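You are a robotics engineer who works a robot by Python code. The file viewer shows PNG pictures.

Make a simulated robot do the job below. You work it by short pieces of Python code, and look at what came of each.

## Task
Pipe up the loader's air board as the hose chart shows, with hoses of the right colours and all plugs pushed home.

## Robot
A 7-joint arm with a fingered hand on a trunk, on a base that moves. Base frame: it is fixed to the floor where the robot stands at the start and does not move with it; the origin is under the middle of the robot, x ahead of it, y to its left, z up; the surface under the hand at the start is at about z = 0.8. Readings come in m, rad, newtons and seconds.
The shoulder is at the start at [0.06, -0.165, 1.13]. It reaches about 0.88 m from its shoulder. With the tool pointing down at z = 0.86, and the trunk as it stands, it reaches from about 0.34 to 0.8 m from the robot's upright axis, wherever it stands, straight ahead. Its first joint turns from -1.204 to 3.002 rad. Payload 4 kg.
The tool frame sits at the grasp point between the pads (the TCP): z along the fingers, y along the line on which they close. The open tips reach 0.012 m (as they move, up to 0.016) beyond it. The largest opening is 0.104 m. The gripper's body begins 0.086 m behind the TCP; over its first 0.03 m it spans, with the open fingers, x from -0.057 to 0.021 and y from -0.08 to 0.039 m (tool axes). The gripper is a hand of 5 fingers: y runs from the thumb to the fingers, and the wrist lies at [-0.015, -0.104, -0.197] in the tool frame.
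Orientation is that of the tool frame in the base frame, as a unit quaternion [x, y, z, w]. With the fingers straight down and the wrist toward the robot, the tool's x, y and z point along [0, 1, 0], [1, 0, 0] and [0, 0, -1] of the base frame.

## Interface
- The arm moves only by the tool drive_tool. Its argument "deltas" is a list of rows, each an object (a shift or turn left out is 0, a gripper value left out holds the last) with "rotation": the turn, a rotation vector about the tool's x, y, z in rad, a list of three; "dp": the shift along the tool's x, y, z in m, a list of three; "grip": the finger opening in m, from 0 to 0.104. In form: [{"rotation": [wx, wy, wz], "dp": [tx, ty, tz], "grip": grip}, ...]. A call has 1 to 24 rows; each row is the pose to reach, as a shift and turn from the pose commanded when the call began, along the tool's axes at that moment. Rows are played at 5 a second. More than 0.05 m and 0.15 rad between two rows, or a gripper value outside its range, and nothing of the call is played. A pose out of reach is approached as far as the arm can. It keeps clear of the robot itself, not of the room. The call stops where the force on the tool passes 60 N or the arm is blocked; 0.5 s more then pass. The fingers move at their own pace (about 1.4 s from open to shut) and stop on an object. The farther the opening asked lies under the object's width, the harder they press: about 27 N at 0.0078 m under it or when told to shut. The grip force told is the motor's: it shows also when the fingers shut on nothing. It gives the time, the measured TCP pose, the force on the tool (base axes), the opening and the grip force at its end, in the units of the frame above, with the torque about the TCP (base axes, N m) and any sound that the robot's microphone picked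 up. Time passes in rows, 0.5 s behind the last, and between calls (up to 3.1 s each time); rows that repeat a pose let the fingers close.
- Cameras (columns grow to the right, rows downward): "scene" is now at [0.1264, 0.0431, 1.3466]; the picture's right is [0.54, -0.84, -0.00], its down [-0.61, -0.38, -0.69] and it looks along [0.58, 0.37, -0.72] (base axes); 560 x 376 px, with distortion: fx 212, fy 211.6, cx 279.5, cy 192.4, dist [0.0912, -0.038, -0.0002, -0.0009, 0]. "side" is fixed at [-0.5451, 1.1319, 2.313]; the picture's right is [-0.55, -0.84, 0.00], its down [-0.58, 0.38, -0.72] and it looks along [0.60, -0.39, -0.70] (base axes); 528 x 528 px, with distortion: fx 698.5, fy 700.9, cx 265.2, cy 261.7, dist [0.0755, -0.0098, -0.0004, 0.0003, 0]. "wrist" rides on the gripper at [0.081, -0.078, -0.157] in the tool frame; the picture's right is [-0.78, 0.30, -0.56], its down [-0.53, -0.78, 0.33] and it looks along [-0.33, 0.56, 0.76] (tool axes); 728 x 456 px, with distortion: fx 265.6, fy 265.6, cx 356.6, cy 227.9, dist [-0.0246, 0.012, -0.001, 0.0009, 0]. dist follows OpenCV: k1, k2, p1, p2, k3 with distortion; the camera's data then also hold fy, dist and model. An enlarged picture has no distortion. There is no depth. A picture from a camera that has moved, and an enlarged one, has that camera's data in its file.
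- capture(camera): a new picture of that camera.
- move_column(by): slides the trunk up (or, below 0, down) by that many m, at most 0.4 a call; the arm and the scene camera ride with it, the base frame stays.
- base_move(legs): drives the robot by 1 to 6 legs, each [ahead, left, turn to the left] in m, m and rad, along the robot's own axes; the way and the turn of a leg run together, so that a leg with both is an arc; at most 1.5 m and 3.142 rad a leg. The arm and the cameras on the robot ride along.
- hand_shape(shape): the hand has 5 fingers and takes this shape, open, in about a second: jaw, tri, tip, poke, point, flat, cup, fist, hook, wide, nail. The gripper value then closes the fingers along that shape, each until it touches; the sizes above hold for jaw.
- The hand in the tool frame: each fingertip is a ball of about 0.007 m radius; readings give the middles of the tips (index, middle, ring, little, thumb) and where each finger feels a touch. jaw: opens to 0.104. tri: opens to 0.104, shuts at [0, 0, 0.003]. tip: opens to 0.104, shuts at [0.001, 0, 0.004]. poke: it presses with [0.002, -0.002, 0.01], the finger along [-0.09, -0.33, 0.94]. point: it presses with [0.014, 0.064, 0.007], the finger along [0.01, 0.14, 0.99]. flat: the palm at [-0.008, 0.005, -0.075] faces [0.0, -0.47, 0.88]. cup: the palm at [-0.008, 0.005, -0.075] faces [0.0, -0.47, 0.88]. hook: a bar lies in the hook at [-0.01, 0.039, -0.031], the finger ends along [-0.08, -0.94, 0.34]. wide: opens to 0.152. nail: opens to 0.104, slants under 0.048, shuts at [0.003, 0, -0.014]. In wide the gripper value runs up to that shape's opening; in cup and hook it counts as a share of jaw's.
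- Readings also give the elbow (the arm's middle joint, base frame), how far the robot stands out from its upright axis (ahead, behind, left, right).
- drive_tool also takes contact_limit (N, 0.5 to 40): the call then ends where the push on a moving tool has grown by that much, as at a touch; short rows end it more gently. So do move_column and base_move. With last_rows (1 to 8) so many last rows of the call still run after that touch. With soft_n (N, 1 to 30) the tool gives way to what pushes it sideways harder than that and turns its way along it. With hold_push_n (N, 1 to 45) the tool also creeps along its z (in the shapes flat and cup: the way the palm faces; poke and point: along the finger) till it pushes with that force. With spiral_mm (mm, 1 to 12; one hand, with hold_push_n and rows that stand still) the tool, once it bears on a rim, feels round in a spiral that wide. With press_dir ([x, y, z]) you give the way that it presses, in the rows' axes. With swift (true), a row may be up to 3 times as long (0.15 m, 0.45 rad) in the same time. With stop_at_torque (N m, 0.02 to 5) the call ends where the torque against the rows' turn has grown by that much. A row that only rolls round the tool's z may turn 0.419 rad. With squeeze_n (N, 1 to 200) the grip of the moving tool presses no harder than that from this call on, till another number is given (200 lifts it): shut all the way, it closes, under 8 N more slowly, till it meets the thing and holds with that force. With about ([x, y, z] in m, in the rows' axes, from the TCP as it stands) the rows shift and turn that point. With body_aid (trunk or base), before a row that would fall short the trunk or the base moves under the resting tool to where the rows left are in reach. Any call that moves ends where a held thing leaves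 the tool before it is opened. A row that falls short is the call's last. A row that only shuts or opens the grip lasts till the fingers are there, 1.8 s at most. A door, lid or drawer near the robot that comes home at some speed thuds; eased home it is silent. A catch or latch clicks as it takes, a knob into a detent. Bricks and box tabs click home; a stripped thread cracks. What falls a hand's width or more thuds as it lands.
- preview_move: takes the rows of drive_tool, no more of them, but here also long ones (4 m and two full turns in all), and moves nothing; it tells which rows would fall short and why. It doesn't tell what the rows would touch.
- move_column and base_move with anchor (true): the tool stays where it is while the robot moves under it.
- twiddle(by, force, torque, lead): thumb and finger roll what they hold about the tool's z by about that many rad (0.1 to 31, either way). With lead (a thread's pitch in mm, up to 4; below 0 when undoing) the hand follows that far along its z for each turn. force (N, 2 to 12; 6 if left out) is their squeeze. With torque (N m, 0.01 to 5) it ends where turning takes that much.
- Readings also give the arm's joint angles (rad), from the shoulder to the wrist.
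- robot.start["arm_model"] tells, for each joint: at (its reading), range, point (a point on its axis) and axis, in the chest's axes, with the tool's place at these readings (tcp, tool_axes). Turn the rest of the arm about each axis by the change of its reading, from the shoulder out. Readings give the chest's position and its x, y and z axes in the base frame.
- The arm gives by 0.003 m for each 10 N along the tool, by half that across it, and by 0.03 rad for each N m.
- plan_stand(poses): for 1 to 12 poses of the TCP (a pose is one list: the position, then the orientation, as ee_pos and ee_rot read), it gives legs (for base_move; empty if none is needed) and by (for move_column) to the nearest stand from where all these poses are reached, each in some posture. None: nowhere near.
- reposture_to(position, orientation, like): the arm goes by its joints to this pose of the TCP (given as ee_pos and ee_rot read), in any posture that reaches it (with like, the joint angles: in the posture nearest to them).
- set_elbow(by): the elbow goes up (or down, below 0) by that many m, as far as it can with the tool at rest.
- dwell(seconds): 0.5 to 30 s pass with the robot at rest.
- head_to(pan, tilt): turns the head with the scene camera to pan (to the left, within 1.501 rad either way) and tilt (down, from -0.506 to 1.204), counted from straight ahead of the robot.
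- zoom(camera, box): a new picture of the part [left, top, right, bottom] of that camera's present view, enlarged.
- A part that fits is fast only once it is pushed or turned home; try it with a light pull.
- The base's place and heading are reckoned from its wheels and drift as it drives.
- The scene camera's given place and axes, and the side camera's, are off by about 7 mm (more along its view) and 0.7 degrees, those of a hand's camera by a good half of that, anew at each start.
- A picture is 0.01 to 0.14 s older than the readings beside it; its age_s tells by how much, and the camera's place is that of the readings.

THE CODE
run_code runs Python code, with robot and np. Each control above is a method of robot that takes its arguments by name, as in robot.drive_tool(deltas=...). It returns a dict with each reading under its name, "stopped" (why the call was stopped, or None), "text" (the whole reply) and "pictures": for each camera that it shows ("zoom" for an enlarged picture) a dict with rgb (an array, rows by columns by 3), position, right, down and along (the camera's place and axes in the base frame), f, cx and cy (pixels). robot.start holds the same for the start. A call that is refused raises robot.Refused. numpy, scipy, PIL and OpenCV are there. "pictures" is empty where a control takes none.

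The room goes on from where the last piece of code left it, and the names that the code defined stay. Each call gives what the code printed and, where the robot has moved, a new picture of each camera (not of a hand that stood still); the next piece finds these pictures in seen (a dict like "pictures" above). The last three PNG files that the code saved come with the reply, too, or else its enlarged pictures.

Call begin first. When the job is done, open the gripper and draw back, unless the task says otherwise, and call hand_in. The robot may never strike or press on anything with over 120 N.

Request:
begin()

```text
The code runs in /workdir/runs/start0.
t: 0.0
ee_pos: [0.5371, -0.1341, 1.2671]
ee_rot: [0.707, 0.707, 0.0, -0.001]
ft_force: [-0.2, 0.3, -0.6]
torque: [0.01, 0.0, 0.02]
gripper_width: 0.1034
grip_force: 0.0
shape: jaw
fingertips: [[0.0058, 0.0584, 0.0032], [-0.0107, 0.0597, 0.0039], [-0.0282, 0.0591, 0.0005], [-0.0433, 0.0571, -0.019], [0.0005, -0.059, 0.0018]]
joint angles: [1.876, 0.586, -0.908, 1.55, 1.244, -2.014, 0.792]
elbow: [0.3354, -0.3393, 1.2316]
trunk travel left (down, up): [-0.625, 0.285]
robot x, y, heading: [-0.001, -0.0021, 0.001]
stands out: [0.614, 0.24, 0.24, 0.424]
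chest position: [0.0026, -0.0021, 1.1308]
chest axes: [[1.0, 0.0, -0.0027], [0.0, 1.0, 0.0023], [0.0027, -0.0023, 1.0]]
head pan, tilt: [0.565, 0.803]
at 0 s; pictures: scene, wrist, side
```

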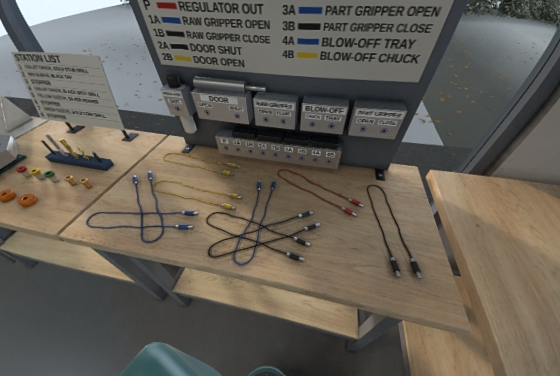

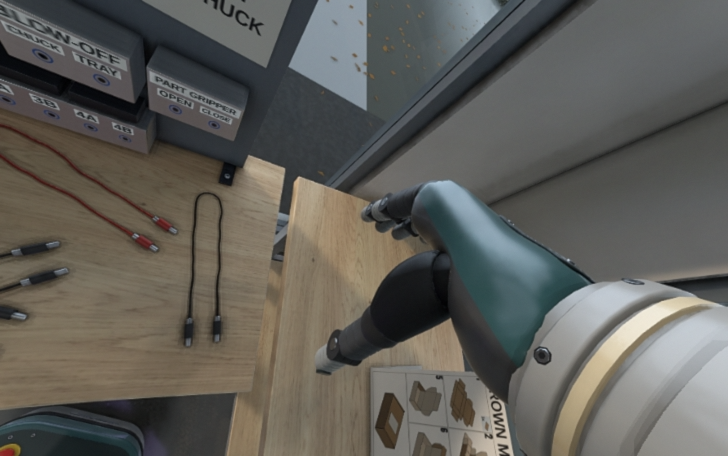

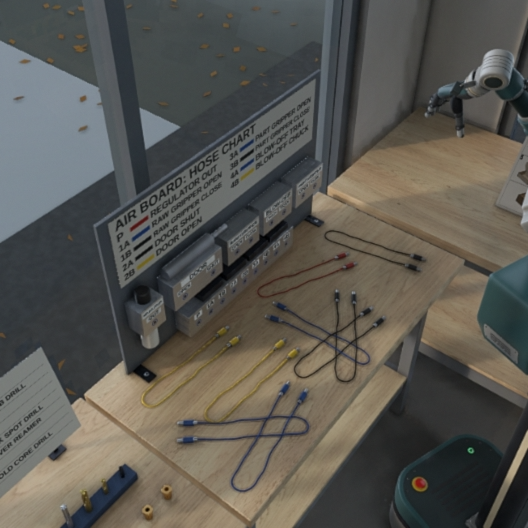

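```python
import time
s=robot.start
for k,v in s.items():
    if k not in('pictures','text'): print(k,v)
for k,p in s['pictures'].items():
    print(k,{a:(b if a!='rgb' else b.shape) for a,b in p.items()})
z1=robot.zoom(camera='scene',box=[140,0,450,190])
z2=robot.zoom(camera='side',box=[80,60,340,380])
z3=robot.zoom(camera='scene',box=[70,130,440,310])
```

```text
stopped None
t 0.0
ee_pos [0.5371, -0.1341, 1.2671]
ee_rot [0.707, 0.707, 0.0, -0.001]
ft_force [-0.2, 0.3, -0.6]
torque [0.01, 0.0, 0.02]
gripper_width 0.1034
grip_force 0.0
shape jaw
fingertips [[0.0058, 0.0584, 0.0032], [-0.0107, 0.0597, 0.0039], [-0.0282, 0.0591, 0.0005], [-0.0433, 0.0571, -0.019], [0.0005, -0.059, 0.0018]]
joint angles [1.876, 0.586, -0.908, 1.55, 1.244, -2.014, 0.792]
elbow [0.3354, -0.3393, 1.2316]
trunk travel left (down, up) [-0.625, 0.285]
robot x, y, heading [-0.001, -0.0021, 0.001]
stands out [0.614, 0.24, 0.24, 0.424]
chest position [0.0026, -0.0021, 1.1308]
chest axes [[1.0, 0.0, -0.0027], [0.0, 1.0, 0.0023], [0.0027, -0.0023, 1.0]]
head pan, tilt [0.565, 0.803]
arm_model {'at': [1.8764, 0.58626, -0.90687, 1.54985, 1.24529, -2.01446, 0.79308], 'range': [[-1.15192, 2.96706], [-0.40143, 2.56563], [-2.56563, 2.56563], [0.03491, 2.51327], [-2.86234, 2.86234], [-2.00713, 2.00713], [-3.00197, 3.00197]], 'point': [[0.0569, -0.0924, 0.0003], [0.0569, -0.1624, 0.0004], [0.1379, -0.2187, 0.0264], [0.3314, -0.3371, 0.1012], [0.3722, -0.2823, 0.18], [0.4254, -0.1417, 0.3373], [0.4587, -0.1418, 0.2936]], 'axis': [[0.0, -1.0, 0.0023], [0.3035, -0.0022, -0.9528], [0.7937, -0.5526, 0.2541], [-0.5639, -0.5118, 0.6482], [0.2447, 0.6461, 0.723], [0.567, -0.7002, 0.4338], [0.6053, -0.003, -0.796]], 'slides': [False, False, False, False, False, False, False], 'tcp': [0.5307, -0.1274, 0.1405], 'tool_axes':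 [[0.0002, 1.0, -0.0036], [1.0, -0.0002, 0.0044], [0.0044, -0.0036, -1.0]]}
scene {'position': array([0.1264, 0.0431, 1.3466]), 'right': array([ 0.5365, -0.8439, -0.0034]), 'down': array([-0.6088, -0.3843, -0.694 ]), 'along': array([ 0.5843,  0.3744, -0.72  ]), 'f': 212.0, 'cx': 279.5, 'cy': 192.4, 'fy': 211.6, 'dist': array([ 0.0912, -0.038 , -0.0002, -0.0009,  0.    ]), 'model': 'radial', 'age_s': 0.03, 'rgb': (376, 560, 3)}
wrist {'position': array([ 0.4607, -0.0524,  1.4246]), 'right': array([ 0.297 , -0.7764,  0.556 ]), 'down': array([-0.777 , -0.5349, -0.3319]), 'along': array([ 0.5551, -0.3334, -0.7621]), 'f': 265.6, 'cx': 356.6, 'cy': 227.9, 'fy': 265.6, 'dist': array([-0.0246,  0.012 , -0.001 ,  0.0009,  0.    ]), 'model': 'radial', 'age_s': 0.034, 'rgb': (456, 728, 3)}
side {'position': array([-0.5451,  1.1319,  2.313 ]), 'right': array([-0.5476, -0.8367,  0.    ]), 'down': array([-0.5841,  0.3823, -0.716 ]), 'along': array([ 0.5991, -0.3921, -0.6981]), 'f': 698.5, 'cx': 265.2, 'cy': 261.7, 'fy': 700.9, 'dist': array([ 0.0755, -0.0098, -0.0004,  0.0003,  0.    ]), 'model': 'radial', 'age_s': 0.045, 'rgb': (528, 528, 3)}
at 0 s; pictures: 002_zoom.png, 003_zoom.png, 004_zoom.png
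```

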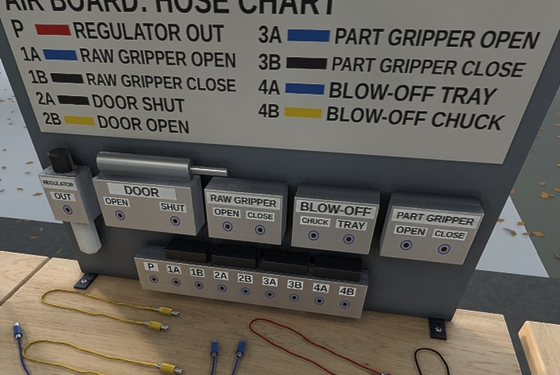

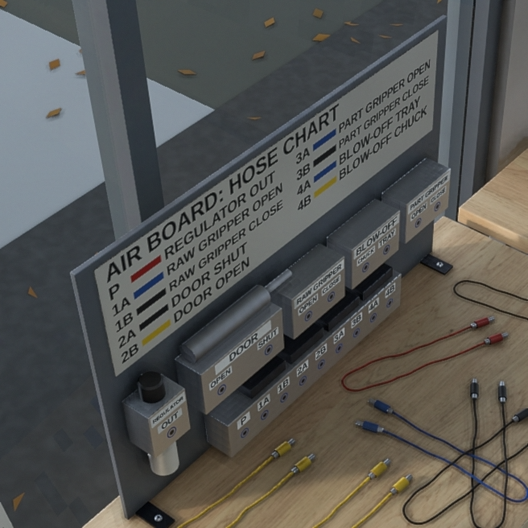

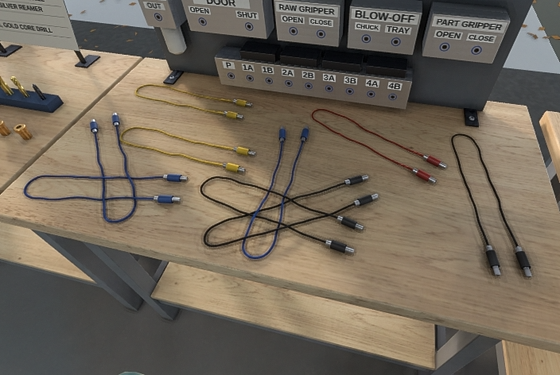

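```python
import cv2, os
from PIL import Image
from scipy.spatial.transform import Rotation as Rot
np.set_printoptions(precision=4,suppress=True,linewidth=160)
print(os.getcwd(), os.listdir('.'))
def K_(p):
    return np.array([[p['f'],0,p['cx']],[0,p.get('fy',p['f']),p['cy']],[0,0,1.]])
def D_(p):
    d=p.get('dist',None)
    return np.zeros(5) if d is None else np.array(d,float)
def Rc(p):
    M=np.array([p['right'],p['down'],p['along']]).T
    U,S,Vt=np.linalg.svd(M); return U@Vt
def ray(p,uv):
    n=cv2.undistortPointsIter(np.array([[uv]],float),K_(p),D_(p),None,None,(3,100,1e-10))[0,0]
    d=Rc(p)@np.array([n[0],n[1],1.]); return np.array(p['position'],float),d/np.linalg.norm(d)
def proj(p,X):
    X=np.atleast_2d(np.array(X,float)); c=(X-p['position'])@Rc(p)
    uv,_=cv2.projectPoints(c,np.zeros(3),np.zeros(3),K_(p),D_(p)); return uv[:,0,:]
def onz(p,uv,z):
    o,d=ray(p,uv); return o+d*(z-o[2])/d[2]
def onplane(p,uv,P,n):
    o,d=ray(p,uv); return o+d*((P-o)@n)/(d@n)
def tri(obs):
    A=np.zeros((3,3));b=np.zeros(3);rs=[]
    for p,uv in obs:
        o,d=ray(p,uv);M=np.eye(3)-np.outer(d,d);A+=M;b+=M@o;rs.append((o,M))
    X=np.linalg.solve(A,b)
    return X,[float(np.linalg.norm(M@(X-o))) for o,M in rs]
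print(z1.keys()); print({a:(b if a!='rgb' else b.shape) for a,b in z1['pictures']['zoom'].items()})
za=robot.zoom(camera='scene',box=[205,90,355,190])
zb=robot.zoom(camera='scene',box=[270,185,340,265])
zc=robot.zoom(camera='wrist',box=[120,200,260,360])
```

```text
/workdir/runs/start0 ['now.json', '.link', '.new', '.mark', '.shown', 'printed.txt', 'pics']
dict_keys(['stopped', 'text', '1.87 times; it has an f, cx and cy of its own', 'pictures'])
{'position': array([0.1264, 0.0431, 1.3466]), 'right': array([ 0.5365, -0.8439, -0.0034]), 'down': array([-0.6088, -0.3843, -0.694 ]), 'along': array([ 0.5843,  0.3744, -0.72  ]), 'f': 396.8, 'cx': 252.8, 'cy': 362.0, 'age_s': 0.03, 'rgb': (375, 560, 3)}
at 0 s; pictures: 005_zoom.png, 006_zoom.png, 007_zoom.png
```

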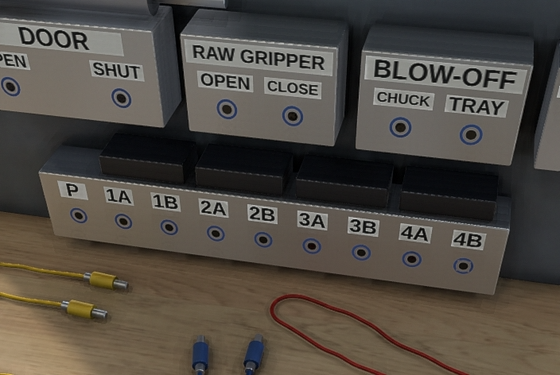

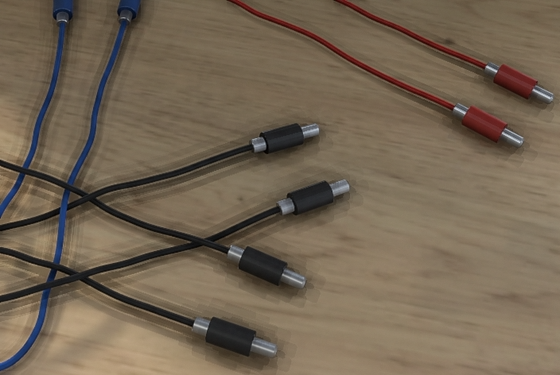

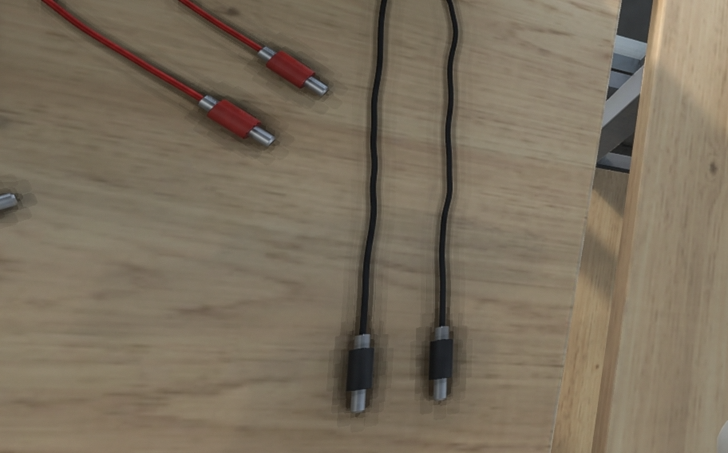

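```python
Z=lambda r:r['pictures']['zoom']
zs=Z(robot.zoom(camera='side',box=[165,205,315,355]))
zw=Z(robot.zoom(camera='wrist',box=[0,10,260,173]))
zs2=Z(robot.zoom(camera='side',box=[260,190,480,410]))
za=Z(za);zb=Z(zb);zc=Z(zc);z1=Z(z1);z2=Z(z2);z3=Z(z3)
```

```text
at 0 s; pictures: 008_zoom.png, 009_zoom.png, 010_zoom.png
```

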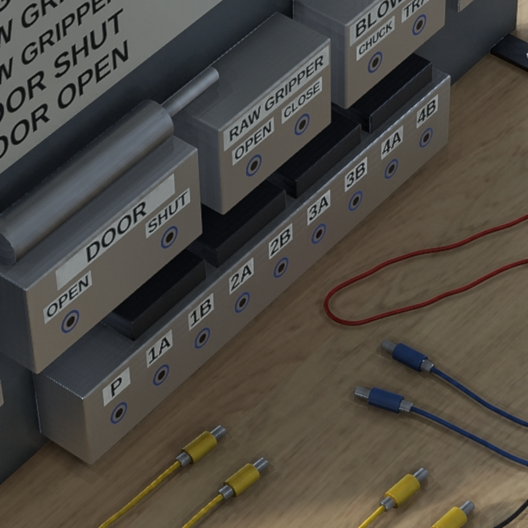

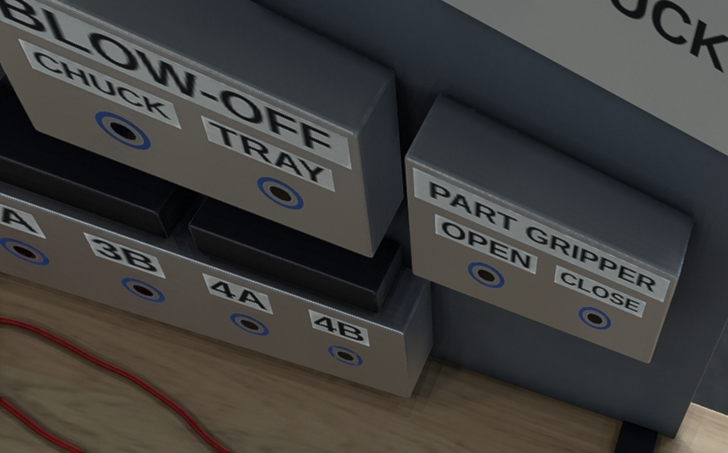

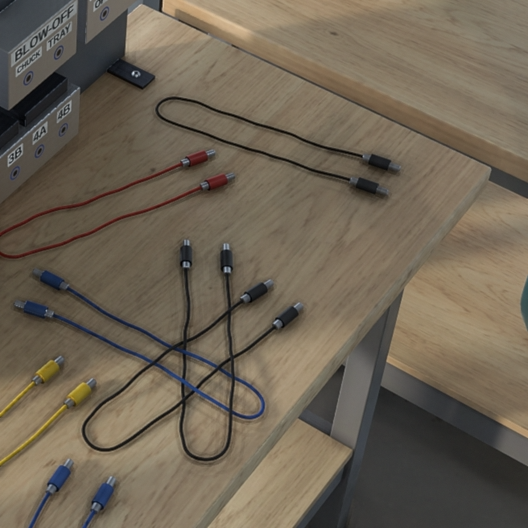

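```python
A={'P':(79,215),'1A':(124,222),'1B':(170,227),'2A':(216,233),'2B':(263,240),'3A':(312,246),'3B':(361,253),'4A':(412,259),'4B':(464,266),'DO':(10,87),'DS':(121,98),'RO':(227,109),'RC':(292,116),'BC':(400,127),'BT':(470,134)}
S={'P':(119,412),'1A':(161,375),'1B':(202,337),'2A':(242,302),'2B':(281,267),'3A':(319,233),'3B':(355,200),'4A':(391,168),'4B':(426,137),'DO':(70,321),'DS':(169,237),'RO':(254,165),'RC':(302,124),'BC':(375,62),'BT':(419,24)}
W={'3A':(24,251),'3B':(143,290),'4A':(249,324),'4B':(345,355),'BC':(123,130),'BT':(279,193)}
for k in A:
    obs=[(za,A[k]),(zs,S[k])]+([(zw,W[k])] if k in W else [])
    print(k,*tri(obs), tri([(za,A[k]),(zw,W[k])]) if k in W else '')
print('PO',tri([(z1,(406,244)),(zw,(486,274))]),'PC',tri([(z1,(444,249)),(zw,(594,317))]))
print('REG',tri([(z1,(67,209)),(z2,(172,431))]))
# plugs
print('red',tri([(zb,(484,125)),(zc,(235,117)),(zs2,(218,182))]))
print('red',tri([(zb,(516,82)),(zc,(289,68)),(zs2,(198,158))]))
print('blk',tri([(z3,(492,258)),(zc,(360,369)),(zs2,(367,186))]))
print('blk',tri([(z3,(523,260)),(zc,(441,358)),(zs2,(380,162))]))
```

```text
P [0.6049 0.5974 0.8654] [0.004352551433944722, 0.0043525514339448675] 
1A [0.6211 0.5505 0.8644] [0.004410029032340032, 0.004410029032340205] 
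1B [0.6373 0.5032 0.866 ] [0.004674975843618767, 0.004674975843618816] 
2A [0.6525 0.4566 0.8667] [0.005061586054508338, 0.005061586054508328] 
2B [0.6677 0.4097 0.8673] [0.004708013282968312, 0.004708013282968236] 
3A [0.689  0.359  0.8604] [0.009468039594610872, 0.004169160905824393, 0.007420668356986696] (array([0.6868, 0.3552, 0.8669]), [0.008059567437534913, 0.008059567437534975])
3B [0.7051 0.3124 0.8606] [0.009204494321895705, 0.004017075639059856, 0.0073410864777001] (array([0.7029, 0.309 , 0.8669]), [0.007904298617341165, 0.00790429861734126])
4A [0.7208 0.2653 0.8621] [0.00917180133067282, 0.004790525638021957, 0.006907425248509677] (array([0.718 , 0.2618, 0.8696]), [0.0075066608853229305, 0.0075066608853231595])
4B [0.7364 0.2183 0.863 ] [0.00881222083223152, 0.005291580065910004, 0.006308355924704202] (array([0.7333, 0.2152, 0.8711]), [0.006892553389818201, 0.006892553389818182])
DO [0.5904 0.6351 1.0021] [0.0027837877209633964, 0.0027837877209634762] 
DS [0.6254 0.5316 1.0033] [0.003511087450771077, 0.003511087450771172] 
RO [0.6567 0.4372 1.0045] [0.003872702800935815, 0.0038727028009359907] 
RC [0.6751 0.3814 1.0054] [0.003807125197013778, 0.0038071251970137766] 
BC [0.7119 0.2885 0.9986] [0.009583939247915277, 0.0037477240997811283, 0.007994478119684565] (array([0.7115, 0.2868, 1.0017]), [0.008580643241617409, 0.008580643241617428])
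BT [0.7301 0.2325 1.0002] [0.009369586641728773, 0.0037114571850379316, 0.007945895941045255] (array([0.7288, 0.2306, 1.004 ]), [0.008417532587257845, 0.008417532587258008])
PO (array([0.7566, 0.1418, 1.0089]), [0.007863881056731758, 0.007863881056731635]) PC (array([0.7742, 0.0867, 1.0097]), [0.006272048807787609, 0.0062720488077876845])
REG (array([0.5545, 0.738 , 1.0038]), [0.002369299760076441, 0.0023692997600762897])
red (array([0.5931, 0.083 , 0.8168]), [0.008222196526851364, 0.004624488169955607, 0.008949622952361054])
red (array([0.6385, 0.0783, 0.8201]), [0.007650516922599364, 0.004019510839654459, 0.008005309409185037])
blk (array([ 0.4882, -0.0727,  0.8126]), [0.009293898555179989, 0.0029114093071568228, 0.010066496320622315])
blk (array([ 0.5117, -0.1151,  0.8136]), [0.00829915036993009, 0.002786108378019625, 0.010400367244436838])
at 0 s; pictures: none, as the robot has not moved
```

```python
def show(r,keys=('t','ee_pos','ee_rot','ft_force','gripper_width','grip_force','stopped')):
    print({k:r.get(k) for k in keys})
r=robot.head_to(pan=-0.4,tilt=0.15)
for sh in ['tip','nail','tri']:
    r=robot.hand_shape(shape=sh)
    print(sh,'open',r['fingertips'],r['gripper_width'])
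    for g in [0.048,0.03,0.016]:
        r=robot.drive_tool(deltas=[{'grip':g}])
        print(sh,g,r['fingertips'],r['gripper_width'])
    zz=Z(robot.zoom(camera='scene',box=[180,100,400,300]))
    Image.fromarray(zz['rgb']).save(f'hand_{sh}.png')
print(r['text'])
```

```text
tip open [[0.0, 0.058, 0.0022], [-0.0098, -0.0025, -0.0428], [-0.0251, -0.0079, -0.0502], [-0.0354, -0.0087, -0.056], [0.0005, -0.059, 0.0018]] 0.0976
tip 0.048 [[0.0001, 0.0313, 0.0045], [-0.0088, -0.0041, -0.0468], [-0.0247, -0.0076, -0.0553], [-0.0362, -0.008, -0.0623], [0.0002, -0.032, 0.0036]] 0.0474
tip 0.03 [[0.0001, 0.0219, 0.004], [-0.0088, -0.0041, -0.0468], [-0.0256, -0.0073, -0.0547], [-0.0362, -0.008, -0.0623], [-0.0004, -0.0218, 0.0031]] 0.0293
tip 0.016 [[0.0001, 0.0142, 0.003], [-0.0088, -0.0041, -0.0468], [-0.0256, -0.0073, -0.0547], [-0.0377, -0.0076, -0.0616], [0.0005, -0.0146, 0.0032]] 0.0145
nail open [[-0.0002, 0.054, 0.0041], [-0.0088, -0.0041, -0.0468], [-0.0256, -0.0073, -0.0547], [-0.0377, -0.0076, -0.0616], [0.0002, -0.0581, 0.0021]] 0.0942
nail 0.048 [[0.0029, 0.0215, -0.0147], [-0.01, -0.0041, -0.0508], [-0.0251, -0.0076, -0.0584], [-0.0358, -0.0078, -0.0647], [0.0001, -0.0228, -0.0148]] 0.0374
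nail 0.03 [[0.0015, 0.0225, -0.0135], [-0.0084, -0.0038, -0.0455], [-0.0258, -0.007, -0.0548], [-0.0355, -0.0076, -0.0621], [0.0023, -0.0225, -0.0147]] 0.0303
nail 0.016 [[0.0026, 0.0178, -0.0141], [-0.0091, -0.0037, -0.0483], [-0.0257, -0.0072, -0.0562], [-0.0355, -0.0076, -0.0621], [0.0022, -0.0161, -0.015]] 0.017
tri open [[0.0074, 0.0571, 0.0037], [-0.0085, 0.054, 0.0035], [-0.0257, -0.0072, -0.0562], [-0.0355, -0.0076, -0.0621], [0.0012, -0.0579, 0.0026]] 0.0935
tri 0.048 [[0.0093, 0.0306, 0.0041], [-0.0088, 0.0312, 0.0043], [-0.0255, -0.0063, -0.0546], [-0.0355, -0.0076, -0.0621], [0.0003, -0.0317, 0.0032]] 0.0466
tri 0.03 [[0.009, 0.0201, 0.0044], [-0.0091, 0.0202, 0.004], [-0.0243, -0.0065, -0.0563], [-0.0355, -0.0076, -0.0621], [0.0007, -0.0172, 0.0021]] 0.0274
tri 0.016 [[0.009, 0.015, 0.0043], [-0.0088, 0.0149, 0.0033], [-0.0247, -0.0072, -0.0545], [-0.0355, -0.0076, -0.0621], [0.0006, -0.0156, 0.0028]] 0.0146
t: 18.4
ee_pos: [0.5386, -0.132, 1.2678]
ee_rot: [0.707, 0.707, 0.0, -0.001]
ft_force: [-0.2, 0.4, 0.0]
mean force: [0.14, -0.08, 0.12]
torque: [0.02, 0.03, 0.04]
gripper_width: 0.0146
grip_force: 0.1
shape: tri
fingertips: [[0.009, 0.015, 0.0043], [-0.0088, 0.0149, 0.0033], [-0.0247, -0.0072, -0.0545], [-0.0355, -0.0076, -0.0621], [0.0006, -0.0156, 0.0028]]
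joint angles: [1.878, 0.583, -0.906, 1.552, 1.248, -2.018, 0.798]
elbow: [0.3351, -0.3394, 1.2309]
joints allow a turn about the tool's z of: [1.571, -1.92]
trunk travel left (down, up): [-0.625, 0.285]
robot x, y, heading: [-0.001, -0.0021, 0.001]
stands out: [0.591, 0.24, 0.24, 0.423]
chest position: [0.0025, -0.0022, 1.1308]
chest axes: [[1.0, 0.0, -0.0027], [0.0, 1.0, 0.0024], [0.0027, -0.0024, 1.0]]
head pan, tilt: [-0.398, 0.152]
at 18 s; pictures: scene, wrist, side, hand_tip.png, hand_nail.png, hand_tri.png
```

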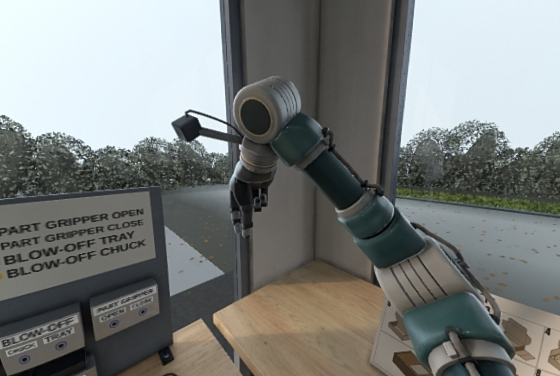

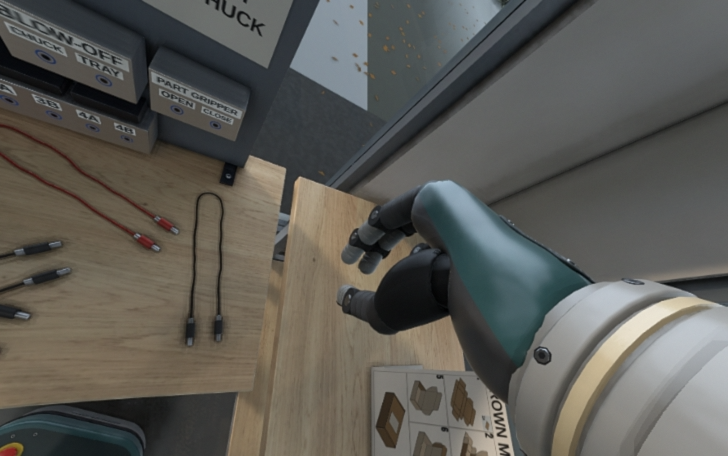

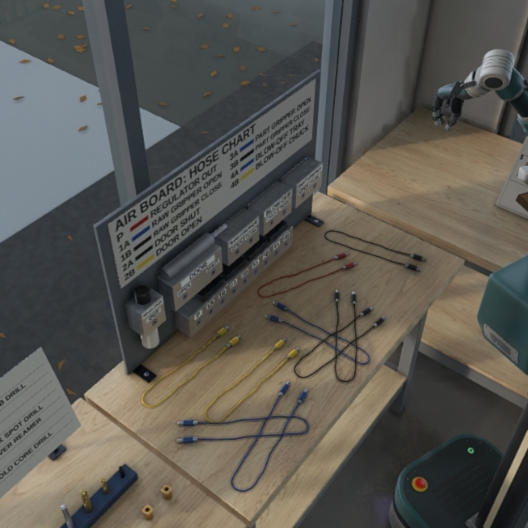

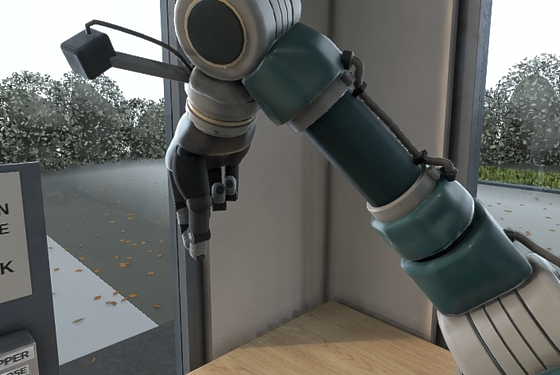

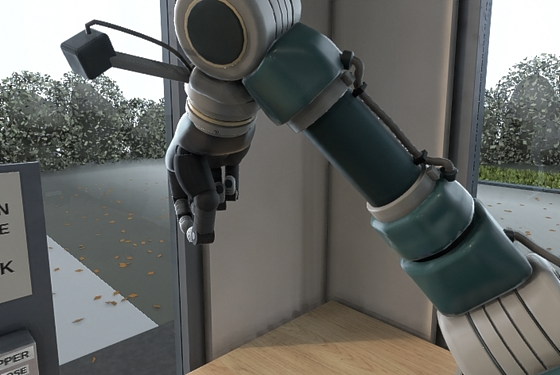

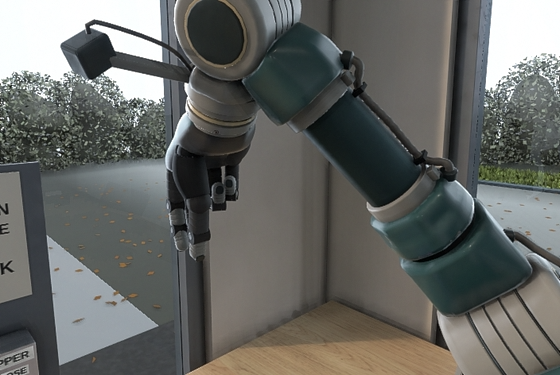

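```python
def zoom(cam,box,name=None):
    p=Z(robot.zoom(camera=cam,box=[int(round(b)) for b in box]))
    if name: Image.fromarray(p['rgb']).save(name+'.png')
    return p
zoom('wrist',[290,190,460,340],'a')
r=robot.hand_shape(shape='tip')
r=robot.drive_tool(deltas=[{'grip':0.016}])
zoom('wrist',[290,190,460,340],'b')
zoom('scene',[215,170,290,245],'c')
print(r['text'])
```

```text
t: 21.1
ee_pos: [0.5386, -0.132, 1.2678]
ee_rot: [0.707, 0.707, 0.0, -0.001]
ft_force: [-0.4, -0.2, 0.2]
mean force: [0.31, -0.06, 0.0]
torque: [-0.01, 0.0, -0.02]
gripper_width: 0.0143
grip_force: 0.0
shape: tip
fingertips: [[0.001, 0.0136, 0.0041], [-0.0088, -0.0039, -0.0469], [-0.0247, -0.0072, -0.0545], [-0.0362, -0.0078, -0.0624], [-0.0001, -0.0148, 0.0033]]
joint angles: [1.878, 0.583, -0.906, 1.552, 1.248, -2.018, 0.798]
elbow: [0.3351, -0.3394, 1.2309]
joints allow a turn about the tool's z of: [1.571, -1.92]
trunk travel left (down, up): [-0.625, 0.285]
robot x, y, heading: [-0.001, -0.0021, 0.001]
stands out: [0.579, 0.24, 0.24, 0.423]
chest position: [0.0025, -0.0022, 1.1308]
chest axes: [[1.0, 0.0, -0.0027], [0.0, 1.0, 0.0024], [0.0027, -0.0024, 1.0]]
head pan, tilt: [-0.398, 0.152]
at 21 s; pictures: scene, wrist, side, a.png, b.png, c.png
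```

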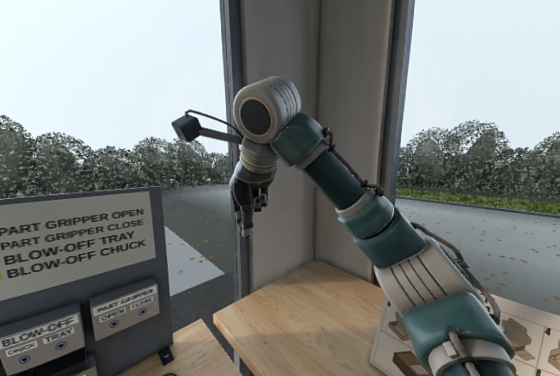

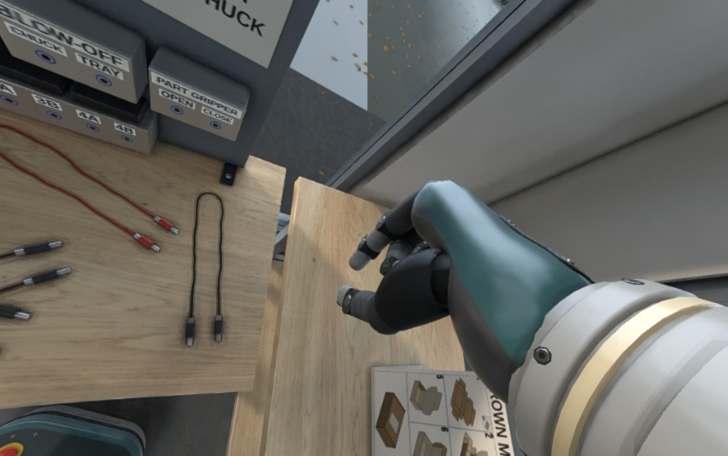

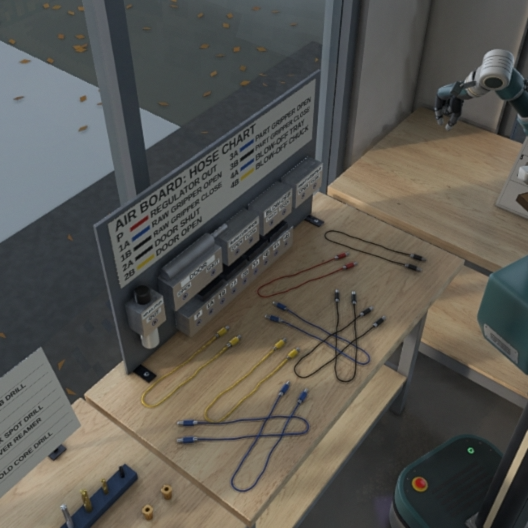

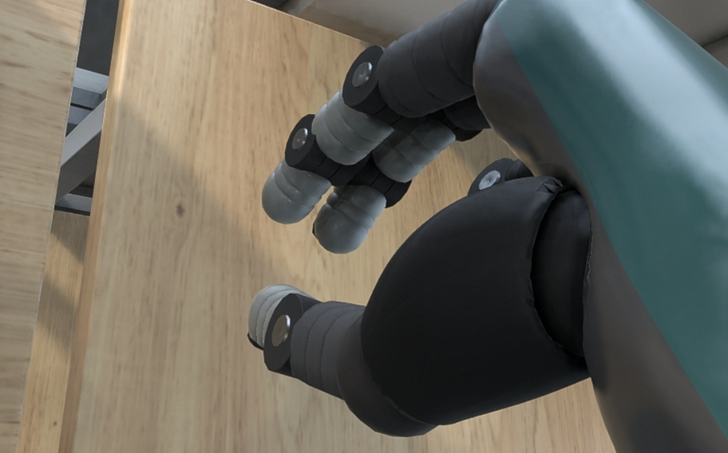

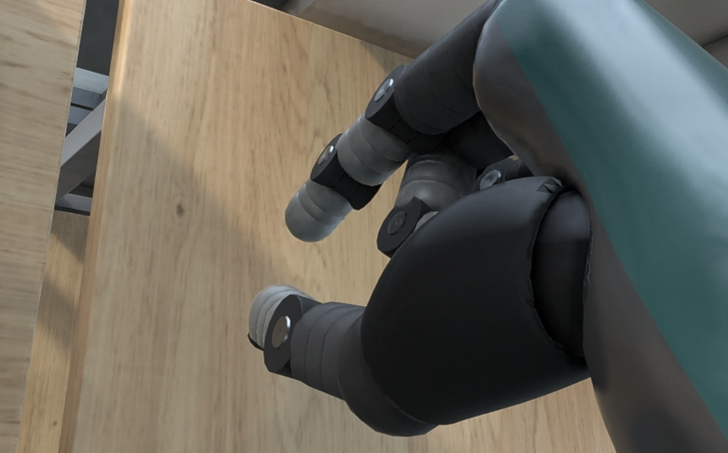

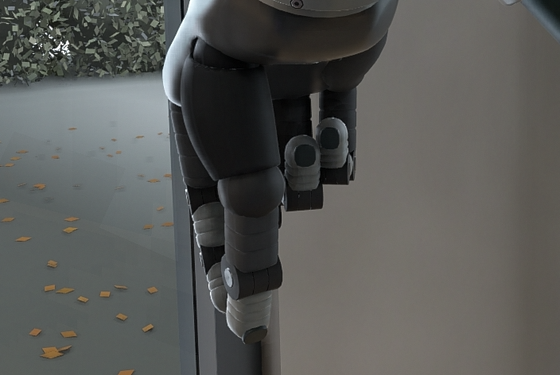

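```python
AM=robot.start['arm_model']
Q0=np.array(AM['at']);JP=np.array(AM['point']);JA=np.array(AM['axis']);JA/=np.linalg.norm(JA,axis=1)[:,None]
JR=np.array(AM['range']);TCP0=np.array(AM['tcp']);TA0=np.array(AM['tool_axes']).T
U_,S_,V_=np.linalg.svd(TA0);TA0=U_@V_
def skew(a): return np.array([[0,-a[2],a[1]],[a[2],0,-a[0]],[-a[1],a[0],0]])
JK=[skew(a) for a in JA];JK2=[k@k for k in JK]
def fk(q):
    R=np.eye(3);t=np.zeros(3);pts=[];axs=[]
    for i in range(7):
        pts.append(R@JP[i]+t);axs.append(R@JA[i])
        d=q[i]-Q0[i];Ri=np.eye(3)+np.sin(d)*JK[i]+(1-np.cos(d))*JK2[i]
        t=R@(JP[i]-Ri@JP[i])+t;R=R@Ri
    return R@TCP0+t,R@TA0,np.array(pts),np.array(axs)
p,Rm,pts,axs=fk(np.array(r['joint angles']))
C=np.array(r['chest axes']).T
print(C@p+r['chest position'],r['ee_pos']); print(pts)
print('wrist in tool',Rm.T@(pts[5]-p),Rm.T@(pts[6]-p),'axis7',Rm.T@axs[6])
print(np.linalg.norm(pts[3]-pts[1]),np.linalg.norm(pts[5]-pts[3]))
# board frame
nb=np.array([0.948,0.32,0]);nb/=np.linalg.norm(nb);ub=np.array([nb[1],-nb[0],0]);Ob=np.array([0.605,0.597,0])
def toB(X): X=np.array(X);return np.array([(X-Ob)@ub,(X-Ob)@nb,X[2]])
sc0=robot.start['pictures']['scene'];sd0=robot.start['pictures']['side']
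for nm,uv in dict(fl=(60,237),fr=(470,330),br=(416,167),bl=(168,136),t2a=(424,171),t2b=(490,372)).items(): print(nm,onz(sc0,uv,0.805),toB(onz(sc0,uv,0.805)))
for nm,uv in dict(fl=(251,526),fr=(464,261),br=(322,196),bl=(84,396),t2a=(328,192)).items(): print(nm,onz(sd0,uv,0.805),toB(onz(sd0,uv,0.805)))
print('robot',toB([0,0,0]))
for nm,uv in dict(y1=(243,102),y2=(231,115),y3=(243,151),y4=(233,167),bA1=(175,177),bA2=(166,199),bB1=(94,126),bB2=(116,120),bC1=(282,134),bC2=(305,134),kA1=(349,223),kA2=(339,246),kB1=(355,180),kB2=(367,199),r1=(432,161),r2=(422,175),kC1=(492,258),kC2=(523,260)).items(): print(nm,toB(onz(z3,uv,0.813)))
```

```text
[ 0.5321 -0.128   1.2701] [0.5386, -0.132, 1.2678]
[[ 0.0569 -0.0924  0.0003]
 [ 0.0569 -0.1624  0.0004]
 [ 0.138  -0.2184  0.0266]
 [ 0.3318 -0.3362  0.1018]
 [ 0.3721 -0.281   0.1807]
 [ 0.4241 -0.14    0.3379]
 [ 0.4574 -0.14    0.2942]]
wrist in tool [-0.015  -0.1044 -0.1972] [-0.015  -0.0713 -0.1534] axis7 [-0.      0.6018  0.7987]
0.3406332042696979 0.32056258460270903
fl [0.0862 0.7554 0.805 ] [-0.316  -0.4409  0.805 ]
fr [ 0.4399 -0.2316  0.805 ] [ 0.7323 -0.4215  0.805 ]
br [ 0.9634 -0.0488  0.805 ] [0.7265 0.133  0.805 ]
bl [0.5971 0.955  0.805 ] [-0.3417  0.107   0.805 ]
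t2a [ 0.953  -0.0775  0.805 ] [0.7503 0.114  0.805 ]
t2b [ 0.3792 -0.2677  0.805 ] [ 0.7471 -0.4905  0.805 ]
fl [0.0673 0.7688 0.805 ] [-0.3347 -0.4546  0.805 ]
fr [ 0.4166 -0.2285  0.805 ] [ 0.7219 -0.4425  0.805 ]
br [ 0.9109 -0.0529  0.805 ] [0.7136 0.082  0.805 ]
bl [0.5918 0.9442 0.805 ] [-0.3332  0.0985  0.805 ]
t2a [ 0.917  -0.0831  0.805 ] [0.7442 0.0781 0.805 ]
robot [ 0.3722 -0.7642  0.    ]
y1 [ 0.0348 -0.0256  0.813 ]
y2 [ 0.0256 -0.0792  0.813 ]
y3 [ 0.0996 -0.1841  0.813 ]
y4 [ 0.0968 -0.2317  0.813 ]
bA1 [-0.007  -0.2842  0.813 ]
bA2 [ 0.0041 -0.3368  0.813 ]
bB1 [-0.2714 -0.1914  0.813 ]
bB2 [-0.2345 -0.1607  0.813 ]
bC1 [ 0.1659 -0.1134  0.813 ]
bC2 [ 0.217 -0.101  0.813]
kA1 [ 0.3538 -0.3055  0.813 ]
kA2 [ 0.3448 -0.3538  0.813 ]
kB1 [ 0.3489 -0.2057  0.813 ]
kB2 [ 0.3784 -0.2458  0.813 ]
r1 [ 0.4988 -0.1171  0.813 ]
r2 [ 0.4792 -0.1608  0.813 ]
kC1 [ 0.5964 -0.3146  0.813 ]
kC2 [ 0.6459 -0.3062  0.813 ]
at 21 s; pictures: none, as the robot has not moved
```

```python
def rotvec(R): return Rot.from_matrix(R).as_rotvec()
QM=JR.mean(1);QH=(JR[:,1]-JR[:,0])/2
def ik(pc,Rcq,q,iters=80,null=0.05):
    q=np.array(q,float)
    for it in range(iters):
        p,R,pts,axs=fk(q)
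        e=np.r_[pc-p,0.3*rotvec(Rcq@R.T)]
        J=np.vstack([np.cross(axs,p-pts).T,0.3*axs.T])
        Ji=J.T@np.linalg.inv(J@J.T+1e-4*np.eye(6))
        dq=Ji@e
        if it<iters-10: dq+=(np.eye(7)-Ji@J)@(-null*4*((q-QM)/QH)**5/QH)
        m=np.abs(dq).max()
        if m>0.4:dq*=0.4/m
        q=np.clip(q+dq,JR[:,0]+0.03,JR[:,1]-0.03)
        if null==0 and np.linalg.norm(e)<1e-4: break
    p,R,pts,axs=fk(q)
    return q,np.linalg.norm(np.r_[pc-p,0.3*rotvec(Rcq@R.T)]),pts
def Rz(a): return Rot.from_rotvec([0,0,a]).as_matrix()
def graspR(yaw,t,opt='B'):
    n=np.array([np.cos(yaw),np.sin(yaw),0]);up=np.array([0,0,1.])
    z=-np.cos(t)*up+np.sin(t)*n
    x=np.cos(t)*n+np.sin(t)*up
    if opt=='B':x=-x
    return np.array([x,np.cross(z,x),z]).T
rng=np.random.default_rng(0)
def iks(pc,Rq,n=8):
    out=[]
    for i in range(n):
        q0=np.r_[np.array([0.8,0.6,-0.5,1.5])+rng.normal(0,.4,4),rng.uniform(-2.5,2.5),rng.uniform(-1.5,1.5),rng.uniform(-2.5,2.5)]
        q,e,pts=ik(pc,Rq,np.clip(q0,JR[:,0],JR[:,1]))
        if e<2e-3 and not any(np.abs(q-o[0]).max()<0.5 for o in out): out.append((q,pts))
    return out
D=np.deg2rad
t0=time.time()
for opt in 'BA':
  for lat in [0.1,-0.1,-0.3]:
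    for z in [0.865,1.003]:
        pc=np.array([0.70,lat,z-1.15])
        for q,pts in iks(pc,graspR(0,D(42),opt),6): print(opt,lat,z,q.round(2),'elbow',(pts[3]+[0,0,1.15]).round(2))
print(time.time()-t0)
```

```text
B 0.1 0.865 [ 1.77  0.13 -2.38  1.24 -2.5   0.   -2.66] elbow [ 0.39 -0.19  1.2 ]
B 0.1 0.865 [ 0.88  0.12 -0.74  1.24  0.82 -0.94 -1.19] elbow [ 0.33 -0.19  0.95]
B 0.1 0.865 [ 1.04  0.24 -1.06  1.24 -2.15  0.77  2.13] elbow [ 0.35 -0.23  0.99]
B 0.1 0.865 [ 1.18  0.3  -1.32  1.24  1.11 -0.63 -0.89] elbow [ 0.37 -0.24  1.03]
B 0.1 1.003 [ 1.12  0.15 -0.77  1.32  0.92 -1.14 -1.02] elbow [ 0.37 -0.2   1.02]
B 0.1 1.003 [ 1.56  0.34 -1.52  1.32  1.38 -0.68 -0.77] elbow [ 0.38 -0.26  1.15]
B 0.1 1.003 [ 2.06  0.14 -2.38  1.32 -0.5   0.16  1.79] elbow [ 0.36 -0.2   1.3 ]
B -0.1 0.865 [ 0.96  0.64 -0.95  1.35 -1.73  0.79  1.72] elbow [ 0.3  -0.35  1.  ]
B -0.1 0.865 [ 1.27  0.73 -1.49  1.35  1.74 -0.52 -1.42] elbow [ 0.31 -0.37  1.08]
B -0.1 0.865 [ 0.78  0.47 -0.55  1.35  1.17 -1.02 -1.51] elbow [ 0.29 -0.31  0.94]
B -0.1 1.003 [ 1.8   0.75 -1.9   1.43 -1.05  0.52  1.75] elbow [ 0.31 -0.38  1.2 ]
B -0.1 1.003 [ 1.06  0.56 -0.66  1.43  1.28 -1.16 -1.29] elbow [ 0.32 -0.33  1.02]
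B -0.1 1.003 [ 0.98  0.45 -0.47  1.43 -2.    1.29  1.8 ] elbow [ 0.32 -0.3   0.99]
B -0.3 0.865 [ 0.8   0.67 -0.35  1.06 -1.66  1.19  1.17] elbow [ 0.26 -0.37  0.98]
B -0.3 0.865 [ 0.86  0.77 -0.59  1.06  1.68 -1.08 -1.98] elbow [ 0.26 -0.39  1.  ]
B -0.3 0.865 [ 1.6  -0.02  2.1   1.06  2.17  1.5   0.1 ] elbow [ 0.4  -0.17  1.15]
B -0.3 0.865 [ 1.08  0.9  -1.1   1.06  2.06 -0.88 -2.05] elbow [ 0.26 -0.42  1.05]
B -0.3 0.865 [ 0.99  0.86 -0.92  1.06 -1.21  0.94  1.13] elbow [ 0.26 -0.41  1.03]
B -0.3 1.003 [ 1.24  0.92 -0.94  1.15 -1.27  1.11  1.36] elbow [ 0.27 -0.42  1.09]
B -0.3 1.003 [ 1.55  0.99 -1.51  1.15 -0.91  0.93  1.25] elbow [ 0.26 -0.44  1.15]
A 0.1 0.865 [ 1.05 -0.37 -0.94  0.66 -0.29 -1.68  2.59] elbow [ 0.33 -0.03  1.01]
A 0.1 1.003 [ 1.26 -0.32 -0.94  0.83 -0.14 -1.91  2.45] elbow [ 0.36 -0.04  1.06]
A 0.1 1.003 [ 1.72 -0.26 -1.94  0.83 -2.06  1.69 -0.26] elbow [ 0.38 -0.06  1.19]
A -0.1 0.865 [ 0.91  0.21 -0.96  1.31 -0.12 -1.76  2.46] elbow [ 0.33 -0.22  0.96]
A -0.1 0.865 [ 0.64 -0.16 -0.3   1.31  2.35  1.54 -1.12] elbow [ 0.27 -0.1   0.89]
A -0.1 0.865 [ 1.63  0.22 -2.16  1.31 -2.22  1.46  0.  ] elbow [ 0.39 -0.22  1.16]
A -0.1 1.003 [ 0.84 -0.22 -0.24  1.42  2.33  1.74 -1.36] elbow [ 0.32 -0.08  0.95]
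A -0.1 1.003 [ 1.44  0.35 -1.41  1.42  0.5  -1.88  2.67] elbow [ 0.38 -0.26  1.11]
A -0.1 1.003 [ 1.92  0.26 -2.14  1.42 -2.03  1.52 -0.13] elbow [ 0.37 -0.23  1.25]
A -0.3 0.865 [ 0.59 -0.04  0.15  1.44  2.45  1.26 -1.52] elbow [ 0.26 -0.15  0.88]
A -0.3 0.865 [ 1.5   0.73 -1.91  1.44 -2.55  1.33 -0.27] elbow [ 0.32 -0.38  1.13]
A -0.3 1.003 [ 0.8   0.05  0.04  1.54 -0.6  -1.58  1.51] elbow [ 0.32 -0.18  0.93]
1.7962770462036133
at 21 s; pictures: none, as the robot has not moved
```

```python
qB=np.array([1.27,0.73,-1.49,1.35,1.74,-0.52,-1.42])
def track(q,p0,R0,p1,R1,n=12):
    rv=rotvec(R1@R0.T);em=0
    for a in np.linspace(0,1,n+1)[1:]:
        q,e,pts=ik(p0+a*(p1-p0),Rot.from_rotvec(a*rv).as_matrix()@R0,q,iters=25);em=max(em,e)
    return q,em,pts
for chestz in [1.15,1.3]:
 for yaw in [-60,-90,-120,-150]:
  for fw in [0.4,0.55,0.7]:
    s=''
    for lat in [0.1,-0.1,-0.3,-0.5]:
        p0,R0,_,_=fk(qB)
        q,e,pts=track(qB,p0,R0,np.array([fw,lat,0.815-chestz]),graspR(D(yaw),D(42)),8)
        s+=f' | {e*1000:4.0f} q2={q[1]:5.2f} q6={q[5]:5.2f} ez={pts[3][2]+chestz:.2f}'
    print(chestz,yaw,fw,s)
```

```text
1.15 -60 0.4  |    0 q2= 0.02 q6=-1.96 ez=0.86 |    0 q2= 0.67 q6=-1.78 ez=0.91 |    0 q2= 1.44 q6=-1.12 ez=1.10 |    0 q2= 1.79 q6=-0.41 ez=1.20
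1.15 -60 0.55  |    0 q2= 0.05 q6=-1.67 ez=0.95 |    0 q2= 0.61 q6=-1.50 ez=0.96 |    0 q2= 1.13 q6=-1.02 ez=1.04 |    0 q2= 1.41 q6=-0.44 ez=1.10
1.15 -60 0.7  |    0 q2=-0.12 q6=-1.22 ez=1.01 |    0 q2= 0.41 q6=-1.17 ez=0.99 |    0 q2= 0.80 q6=-0.85 ez=1.02 |    0 q2= 0.97 q6=-0.44 ez=1.05
1.15 -90 0.4  |   23 q2=-0.35 q6=-1.97 ez=0.85 |   17 q2= 0.19 q6=-1.98 ez=0.82 |    0 q2= 1.13 q6=-1.75 ez=1.02 |    0 q2= 1.62 q6=-1.03 ez=1.15
1.15 -90 0.55  |    0 q2=-0.18 q6=-1.93 ez=0.98 |    0 q2= 0.38 q6=-1.91 ez=0.96 |    0 q2= 0.89 q6=-1.56 ez=1.01 |    0 q2= 1.23 q6=-1.04 ez=1.07
1.15 -90 0.7  |   43 q2=-0.37 q6=-1.44 ez=1.04 |    0 q2= 0.15 q6=-1.50 ez=1.00 |    0 q2= 0.57 q6=-1.29 ez=1.01 |    0 q2= 0.79 q6=-0.87 ez=1.03
1.15 -120 0.4  |  122 q2=-0.37 q6=-1.98 ez=0.86 |   98 q2= 0.19 q6=-1.92 ez=1.15 |   40 q2= 0.95 q6=-1.98 ez=1.05 |    0 q2= 1.39 q6=-1.56 ez=1.09
1.15 -120 0.55  |   57 q2=-0.37 q6=-1.98 ez=1.03 |   35 q2= 0.23 q6=-1.98 ez=1.03 |    0 q2= 0.69 q6=-1.92 ez=1.01 |    0 q2= 1.00 q6=-1.50 ez=1.04
1.15 -120 0.7  |  177 q2=-0.22 q6=-1.86 ez=1.04 |   20 q2=-0.12 q6=-1.64 ez=1.04 |    0 q2= 0.26 q6=-1.50 ez=1.03 |    2 q2= 0.33 q6=-0.98 ez=1.06
1.15 -150 0.4  |   51 q2=-0.37 q6=-1.98 ez=1.12 |   27 q2= 0.15 q6=-1.85 ez=1.16 |   26 q2= 0.77 q6=-1.95 ez=1.14 |    0 q2= 1.20 q6=-1.89 ez=1.07
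1.15 -150 0.55  |  160 q2=-0.37 q6=-1.92 ez=1.06 |   25 q2= 0.04 q6=-1.98 ez=1.10 |   12 q2= 0.54 q6=-1.98 ez=1.06 |    0 q2= 0.76 q6=-1.75 ez=1.04
1.15 -150 0.7  |  182 q2=-0.37 q6=-1.82 ez=1.08 |   88 q2=-0.08 q6=-1.98 ez=1.05 |   62 q2= 0.19 q6=-1.79 ez=1.05 |   76 q2= 0.28 q6=-1.38 ez=1.07
1.3 -60 0.4  |    0 q2= 0.03 q6=-1.54 ez=0.97 |    0 q2= 0.59 q6=-1.37 ez=1.01 |    0 q2= 1.11 q6=-0.95 ez=1.14 |    0 q2= 1.31 q6=-0.39 ez=1.21
1.3 -60 0.55  |    0 q2=-0.04 q6=-1.32 ez=1.03 |    0 q2= 0.47 q6=-1.17 ez=1.03 |    0 q2= 0.87 q6=-0.79 ez=1.09 |    0 q2= 1.05 q6=-0.27 ez=1.13
1.3 -60 0.7  |   11 q2=-0.36 q6=-0.79 ez=1.12 |    0 q2= 0.23 q6=-0.85 ez=1.07 |    0 q2= 0.56 q6=-0.56 ez=1.08 |    0 q2= 0.59 q6=-0.20 ez=1.12
1.3 -90 0.4  |    0 q2=-0.22 q6=-1.82 ez=0.99 |    0 q2= 0.31 q6=-1.74 ez=0.98 |    0 q2= 0.90 q6=-1.48 ez=1.08 |    0 q2= 1.28 q6=-0.96 ez=1.19
1.3 -90 0.55  |    0 q2=-0.34 q6=-1.54 ez=1.08 |    0 q2= 0.24 q6=-1.57 ez=1.03 |    0 q2= 0.68 q6=-1.30 ez=1.07 |    0 q2= 0.95 q6=-0.84 ez=1.12
1.3 -90 0.7  |  158 q2=-0.37 q6=-1.15 ez=1.14 |    0 q2=-0.13 q6=-1.05 ez=1.11 |    0 q2= 0.33 q6=-0.95 ez=1.09 |   74 q2= 0.31 q6=-0.28 ez=1.14
1.3 -120 0.4  |   28 q2=-0.37 q6=-1.98 ez=1.03 |    0 q2= 0.02 q6=-1.94 ez=0.97 |    0 q2= 0.68 q6=-1.85 ez=1.04 |    0 q2= 1.10 q6=-1.39 ez=1.15
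1.3 -120 0.55  |  199 q2=-0.37 q6=-1.61 ez=1.12 |    0 q2= 0.01 q6=-1.79 ez=1.05 |    0 q2= 0.47 q6=-1.63 ez=1.06 |    0 q2= 0.74 q6=-1.24 ez=1.10
1.3 -120 0.7  |  203 q2=-0.21 q6=-1.72 ez=1.12 |   64 q2=-0.28 q6=-1.32 ez=1.15 |   32 q2= 0.01 q6=-1.09 ez=1.14 |   64 q2= 0.45 q6=-1.03 ez=1.13
1.3 -150 0.4  |   98 q2=-0.37 q6=-1.98 ez=1.07 |   13 q2=-0.31 q6=-1.98 ez=0.99 |   47 q2= 0.52 q6=-1.98 ez=1.03 |    0 q2= 0.92 q6=-1.68 ez=1.12
1.3 -150 0.55  |  165 q2=-0.23 q6=-1.98 ez=1.11 |   13 q2=-0.18 q6=-1.83 ez=1.11 |    0 q2= 0.24 q6=-1.76 ez=1.09 |    2 q2= 0.34 q6=-1.24 ez=1.13
1.3 -150 0.7  |  224 q2=-0.37 q6=-1.79 ez=1.16 |  134 q2=-0.08 q6=-1.84 ez=1.13 |  108 q2= 0.18 q6=-1.65 ez=1.13 |  130 q2= 0.43 q6=-1.44 ez=1.14
at 21 s; pictures: none, as the robot has not moved
```

```python
for nm,(pan,tilt) in dict(a=(1.45,1.0),b=(0.3,1.2),c=(-1.3,0.9)).items():
    r=robot.head_to(pan=pan,tilt=tilt)
    p=robot.capture(camera='scene')['pictures']['scene']
    Image.fromarray(p['rgb']).resize((1120,752),Image.LANCZOS).save(nm+'.png')
    globals()['look_'+nm]=p
r=robot.head_to(pan=0.565,tilt=0.8)
```

```text
at 29 s; pictures: scene, wrist, side, a.png, b.png, c.png
```

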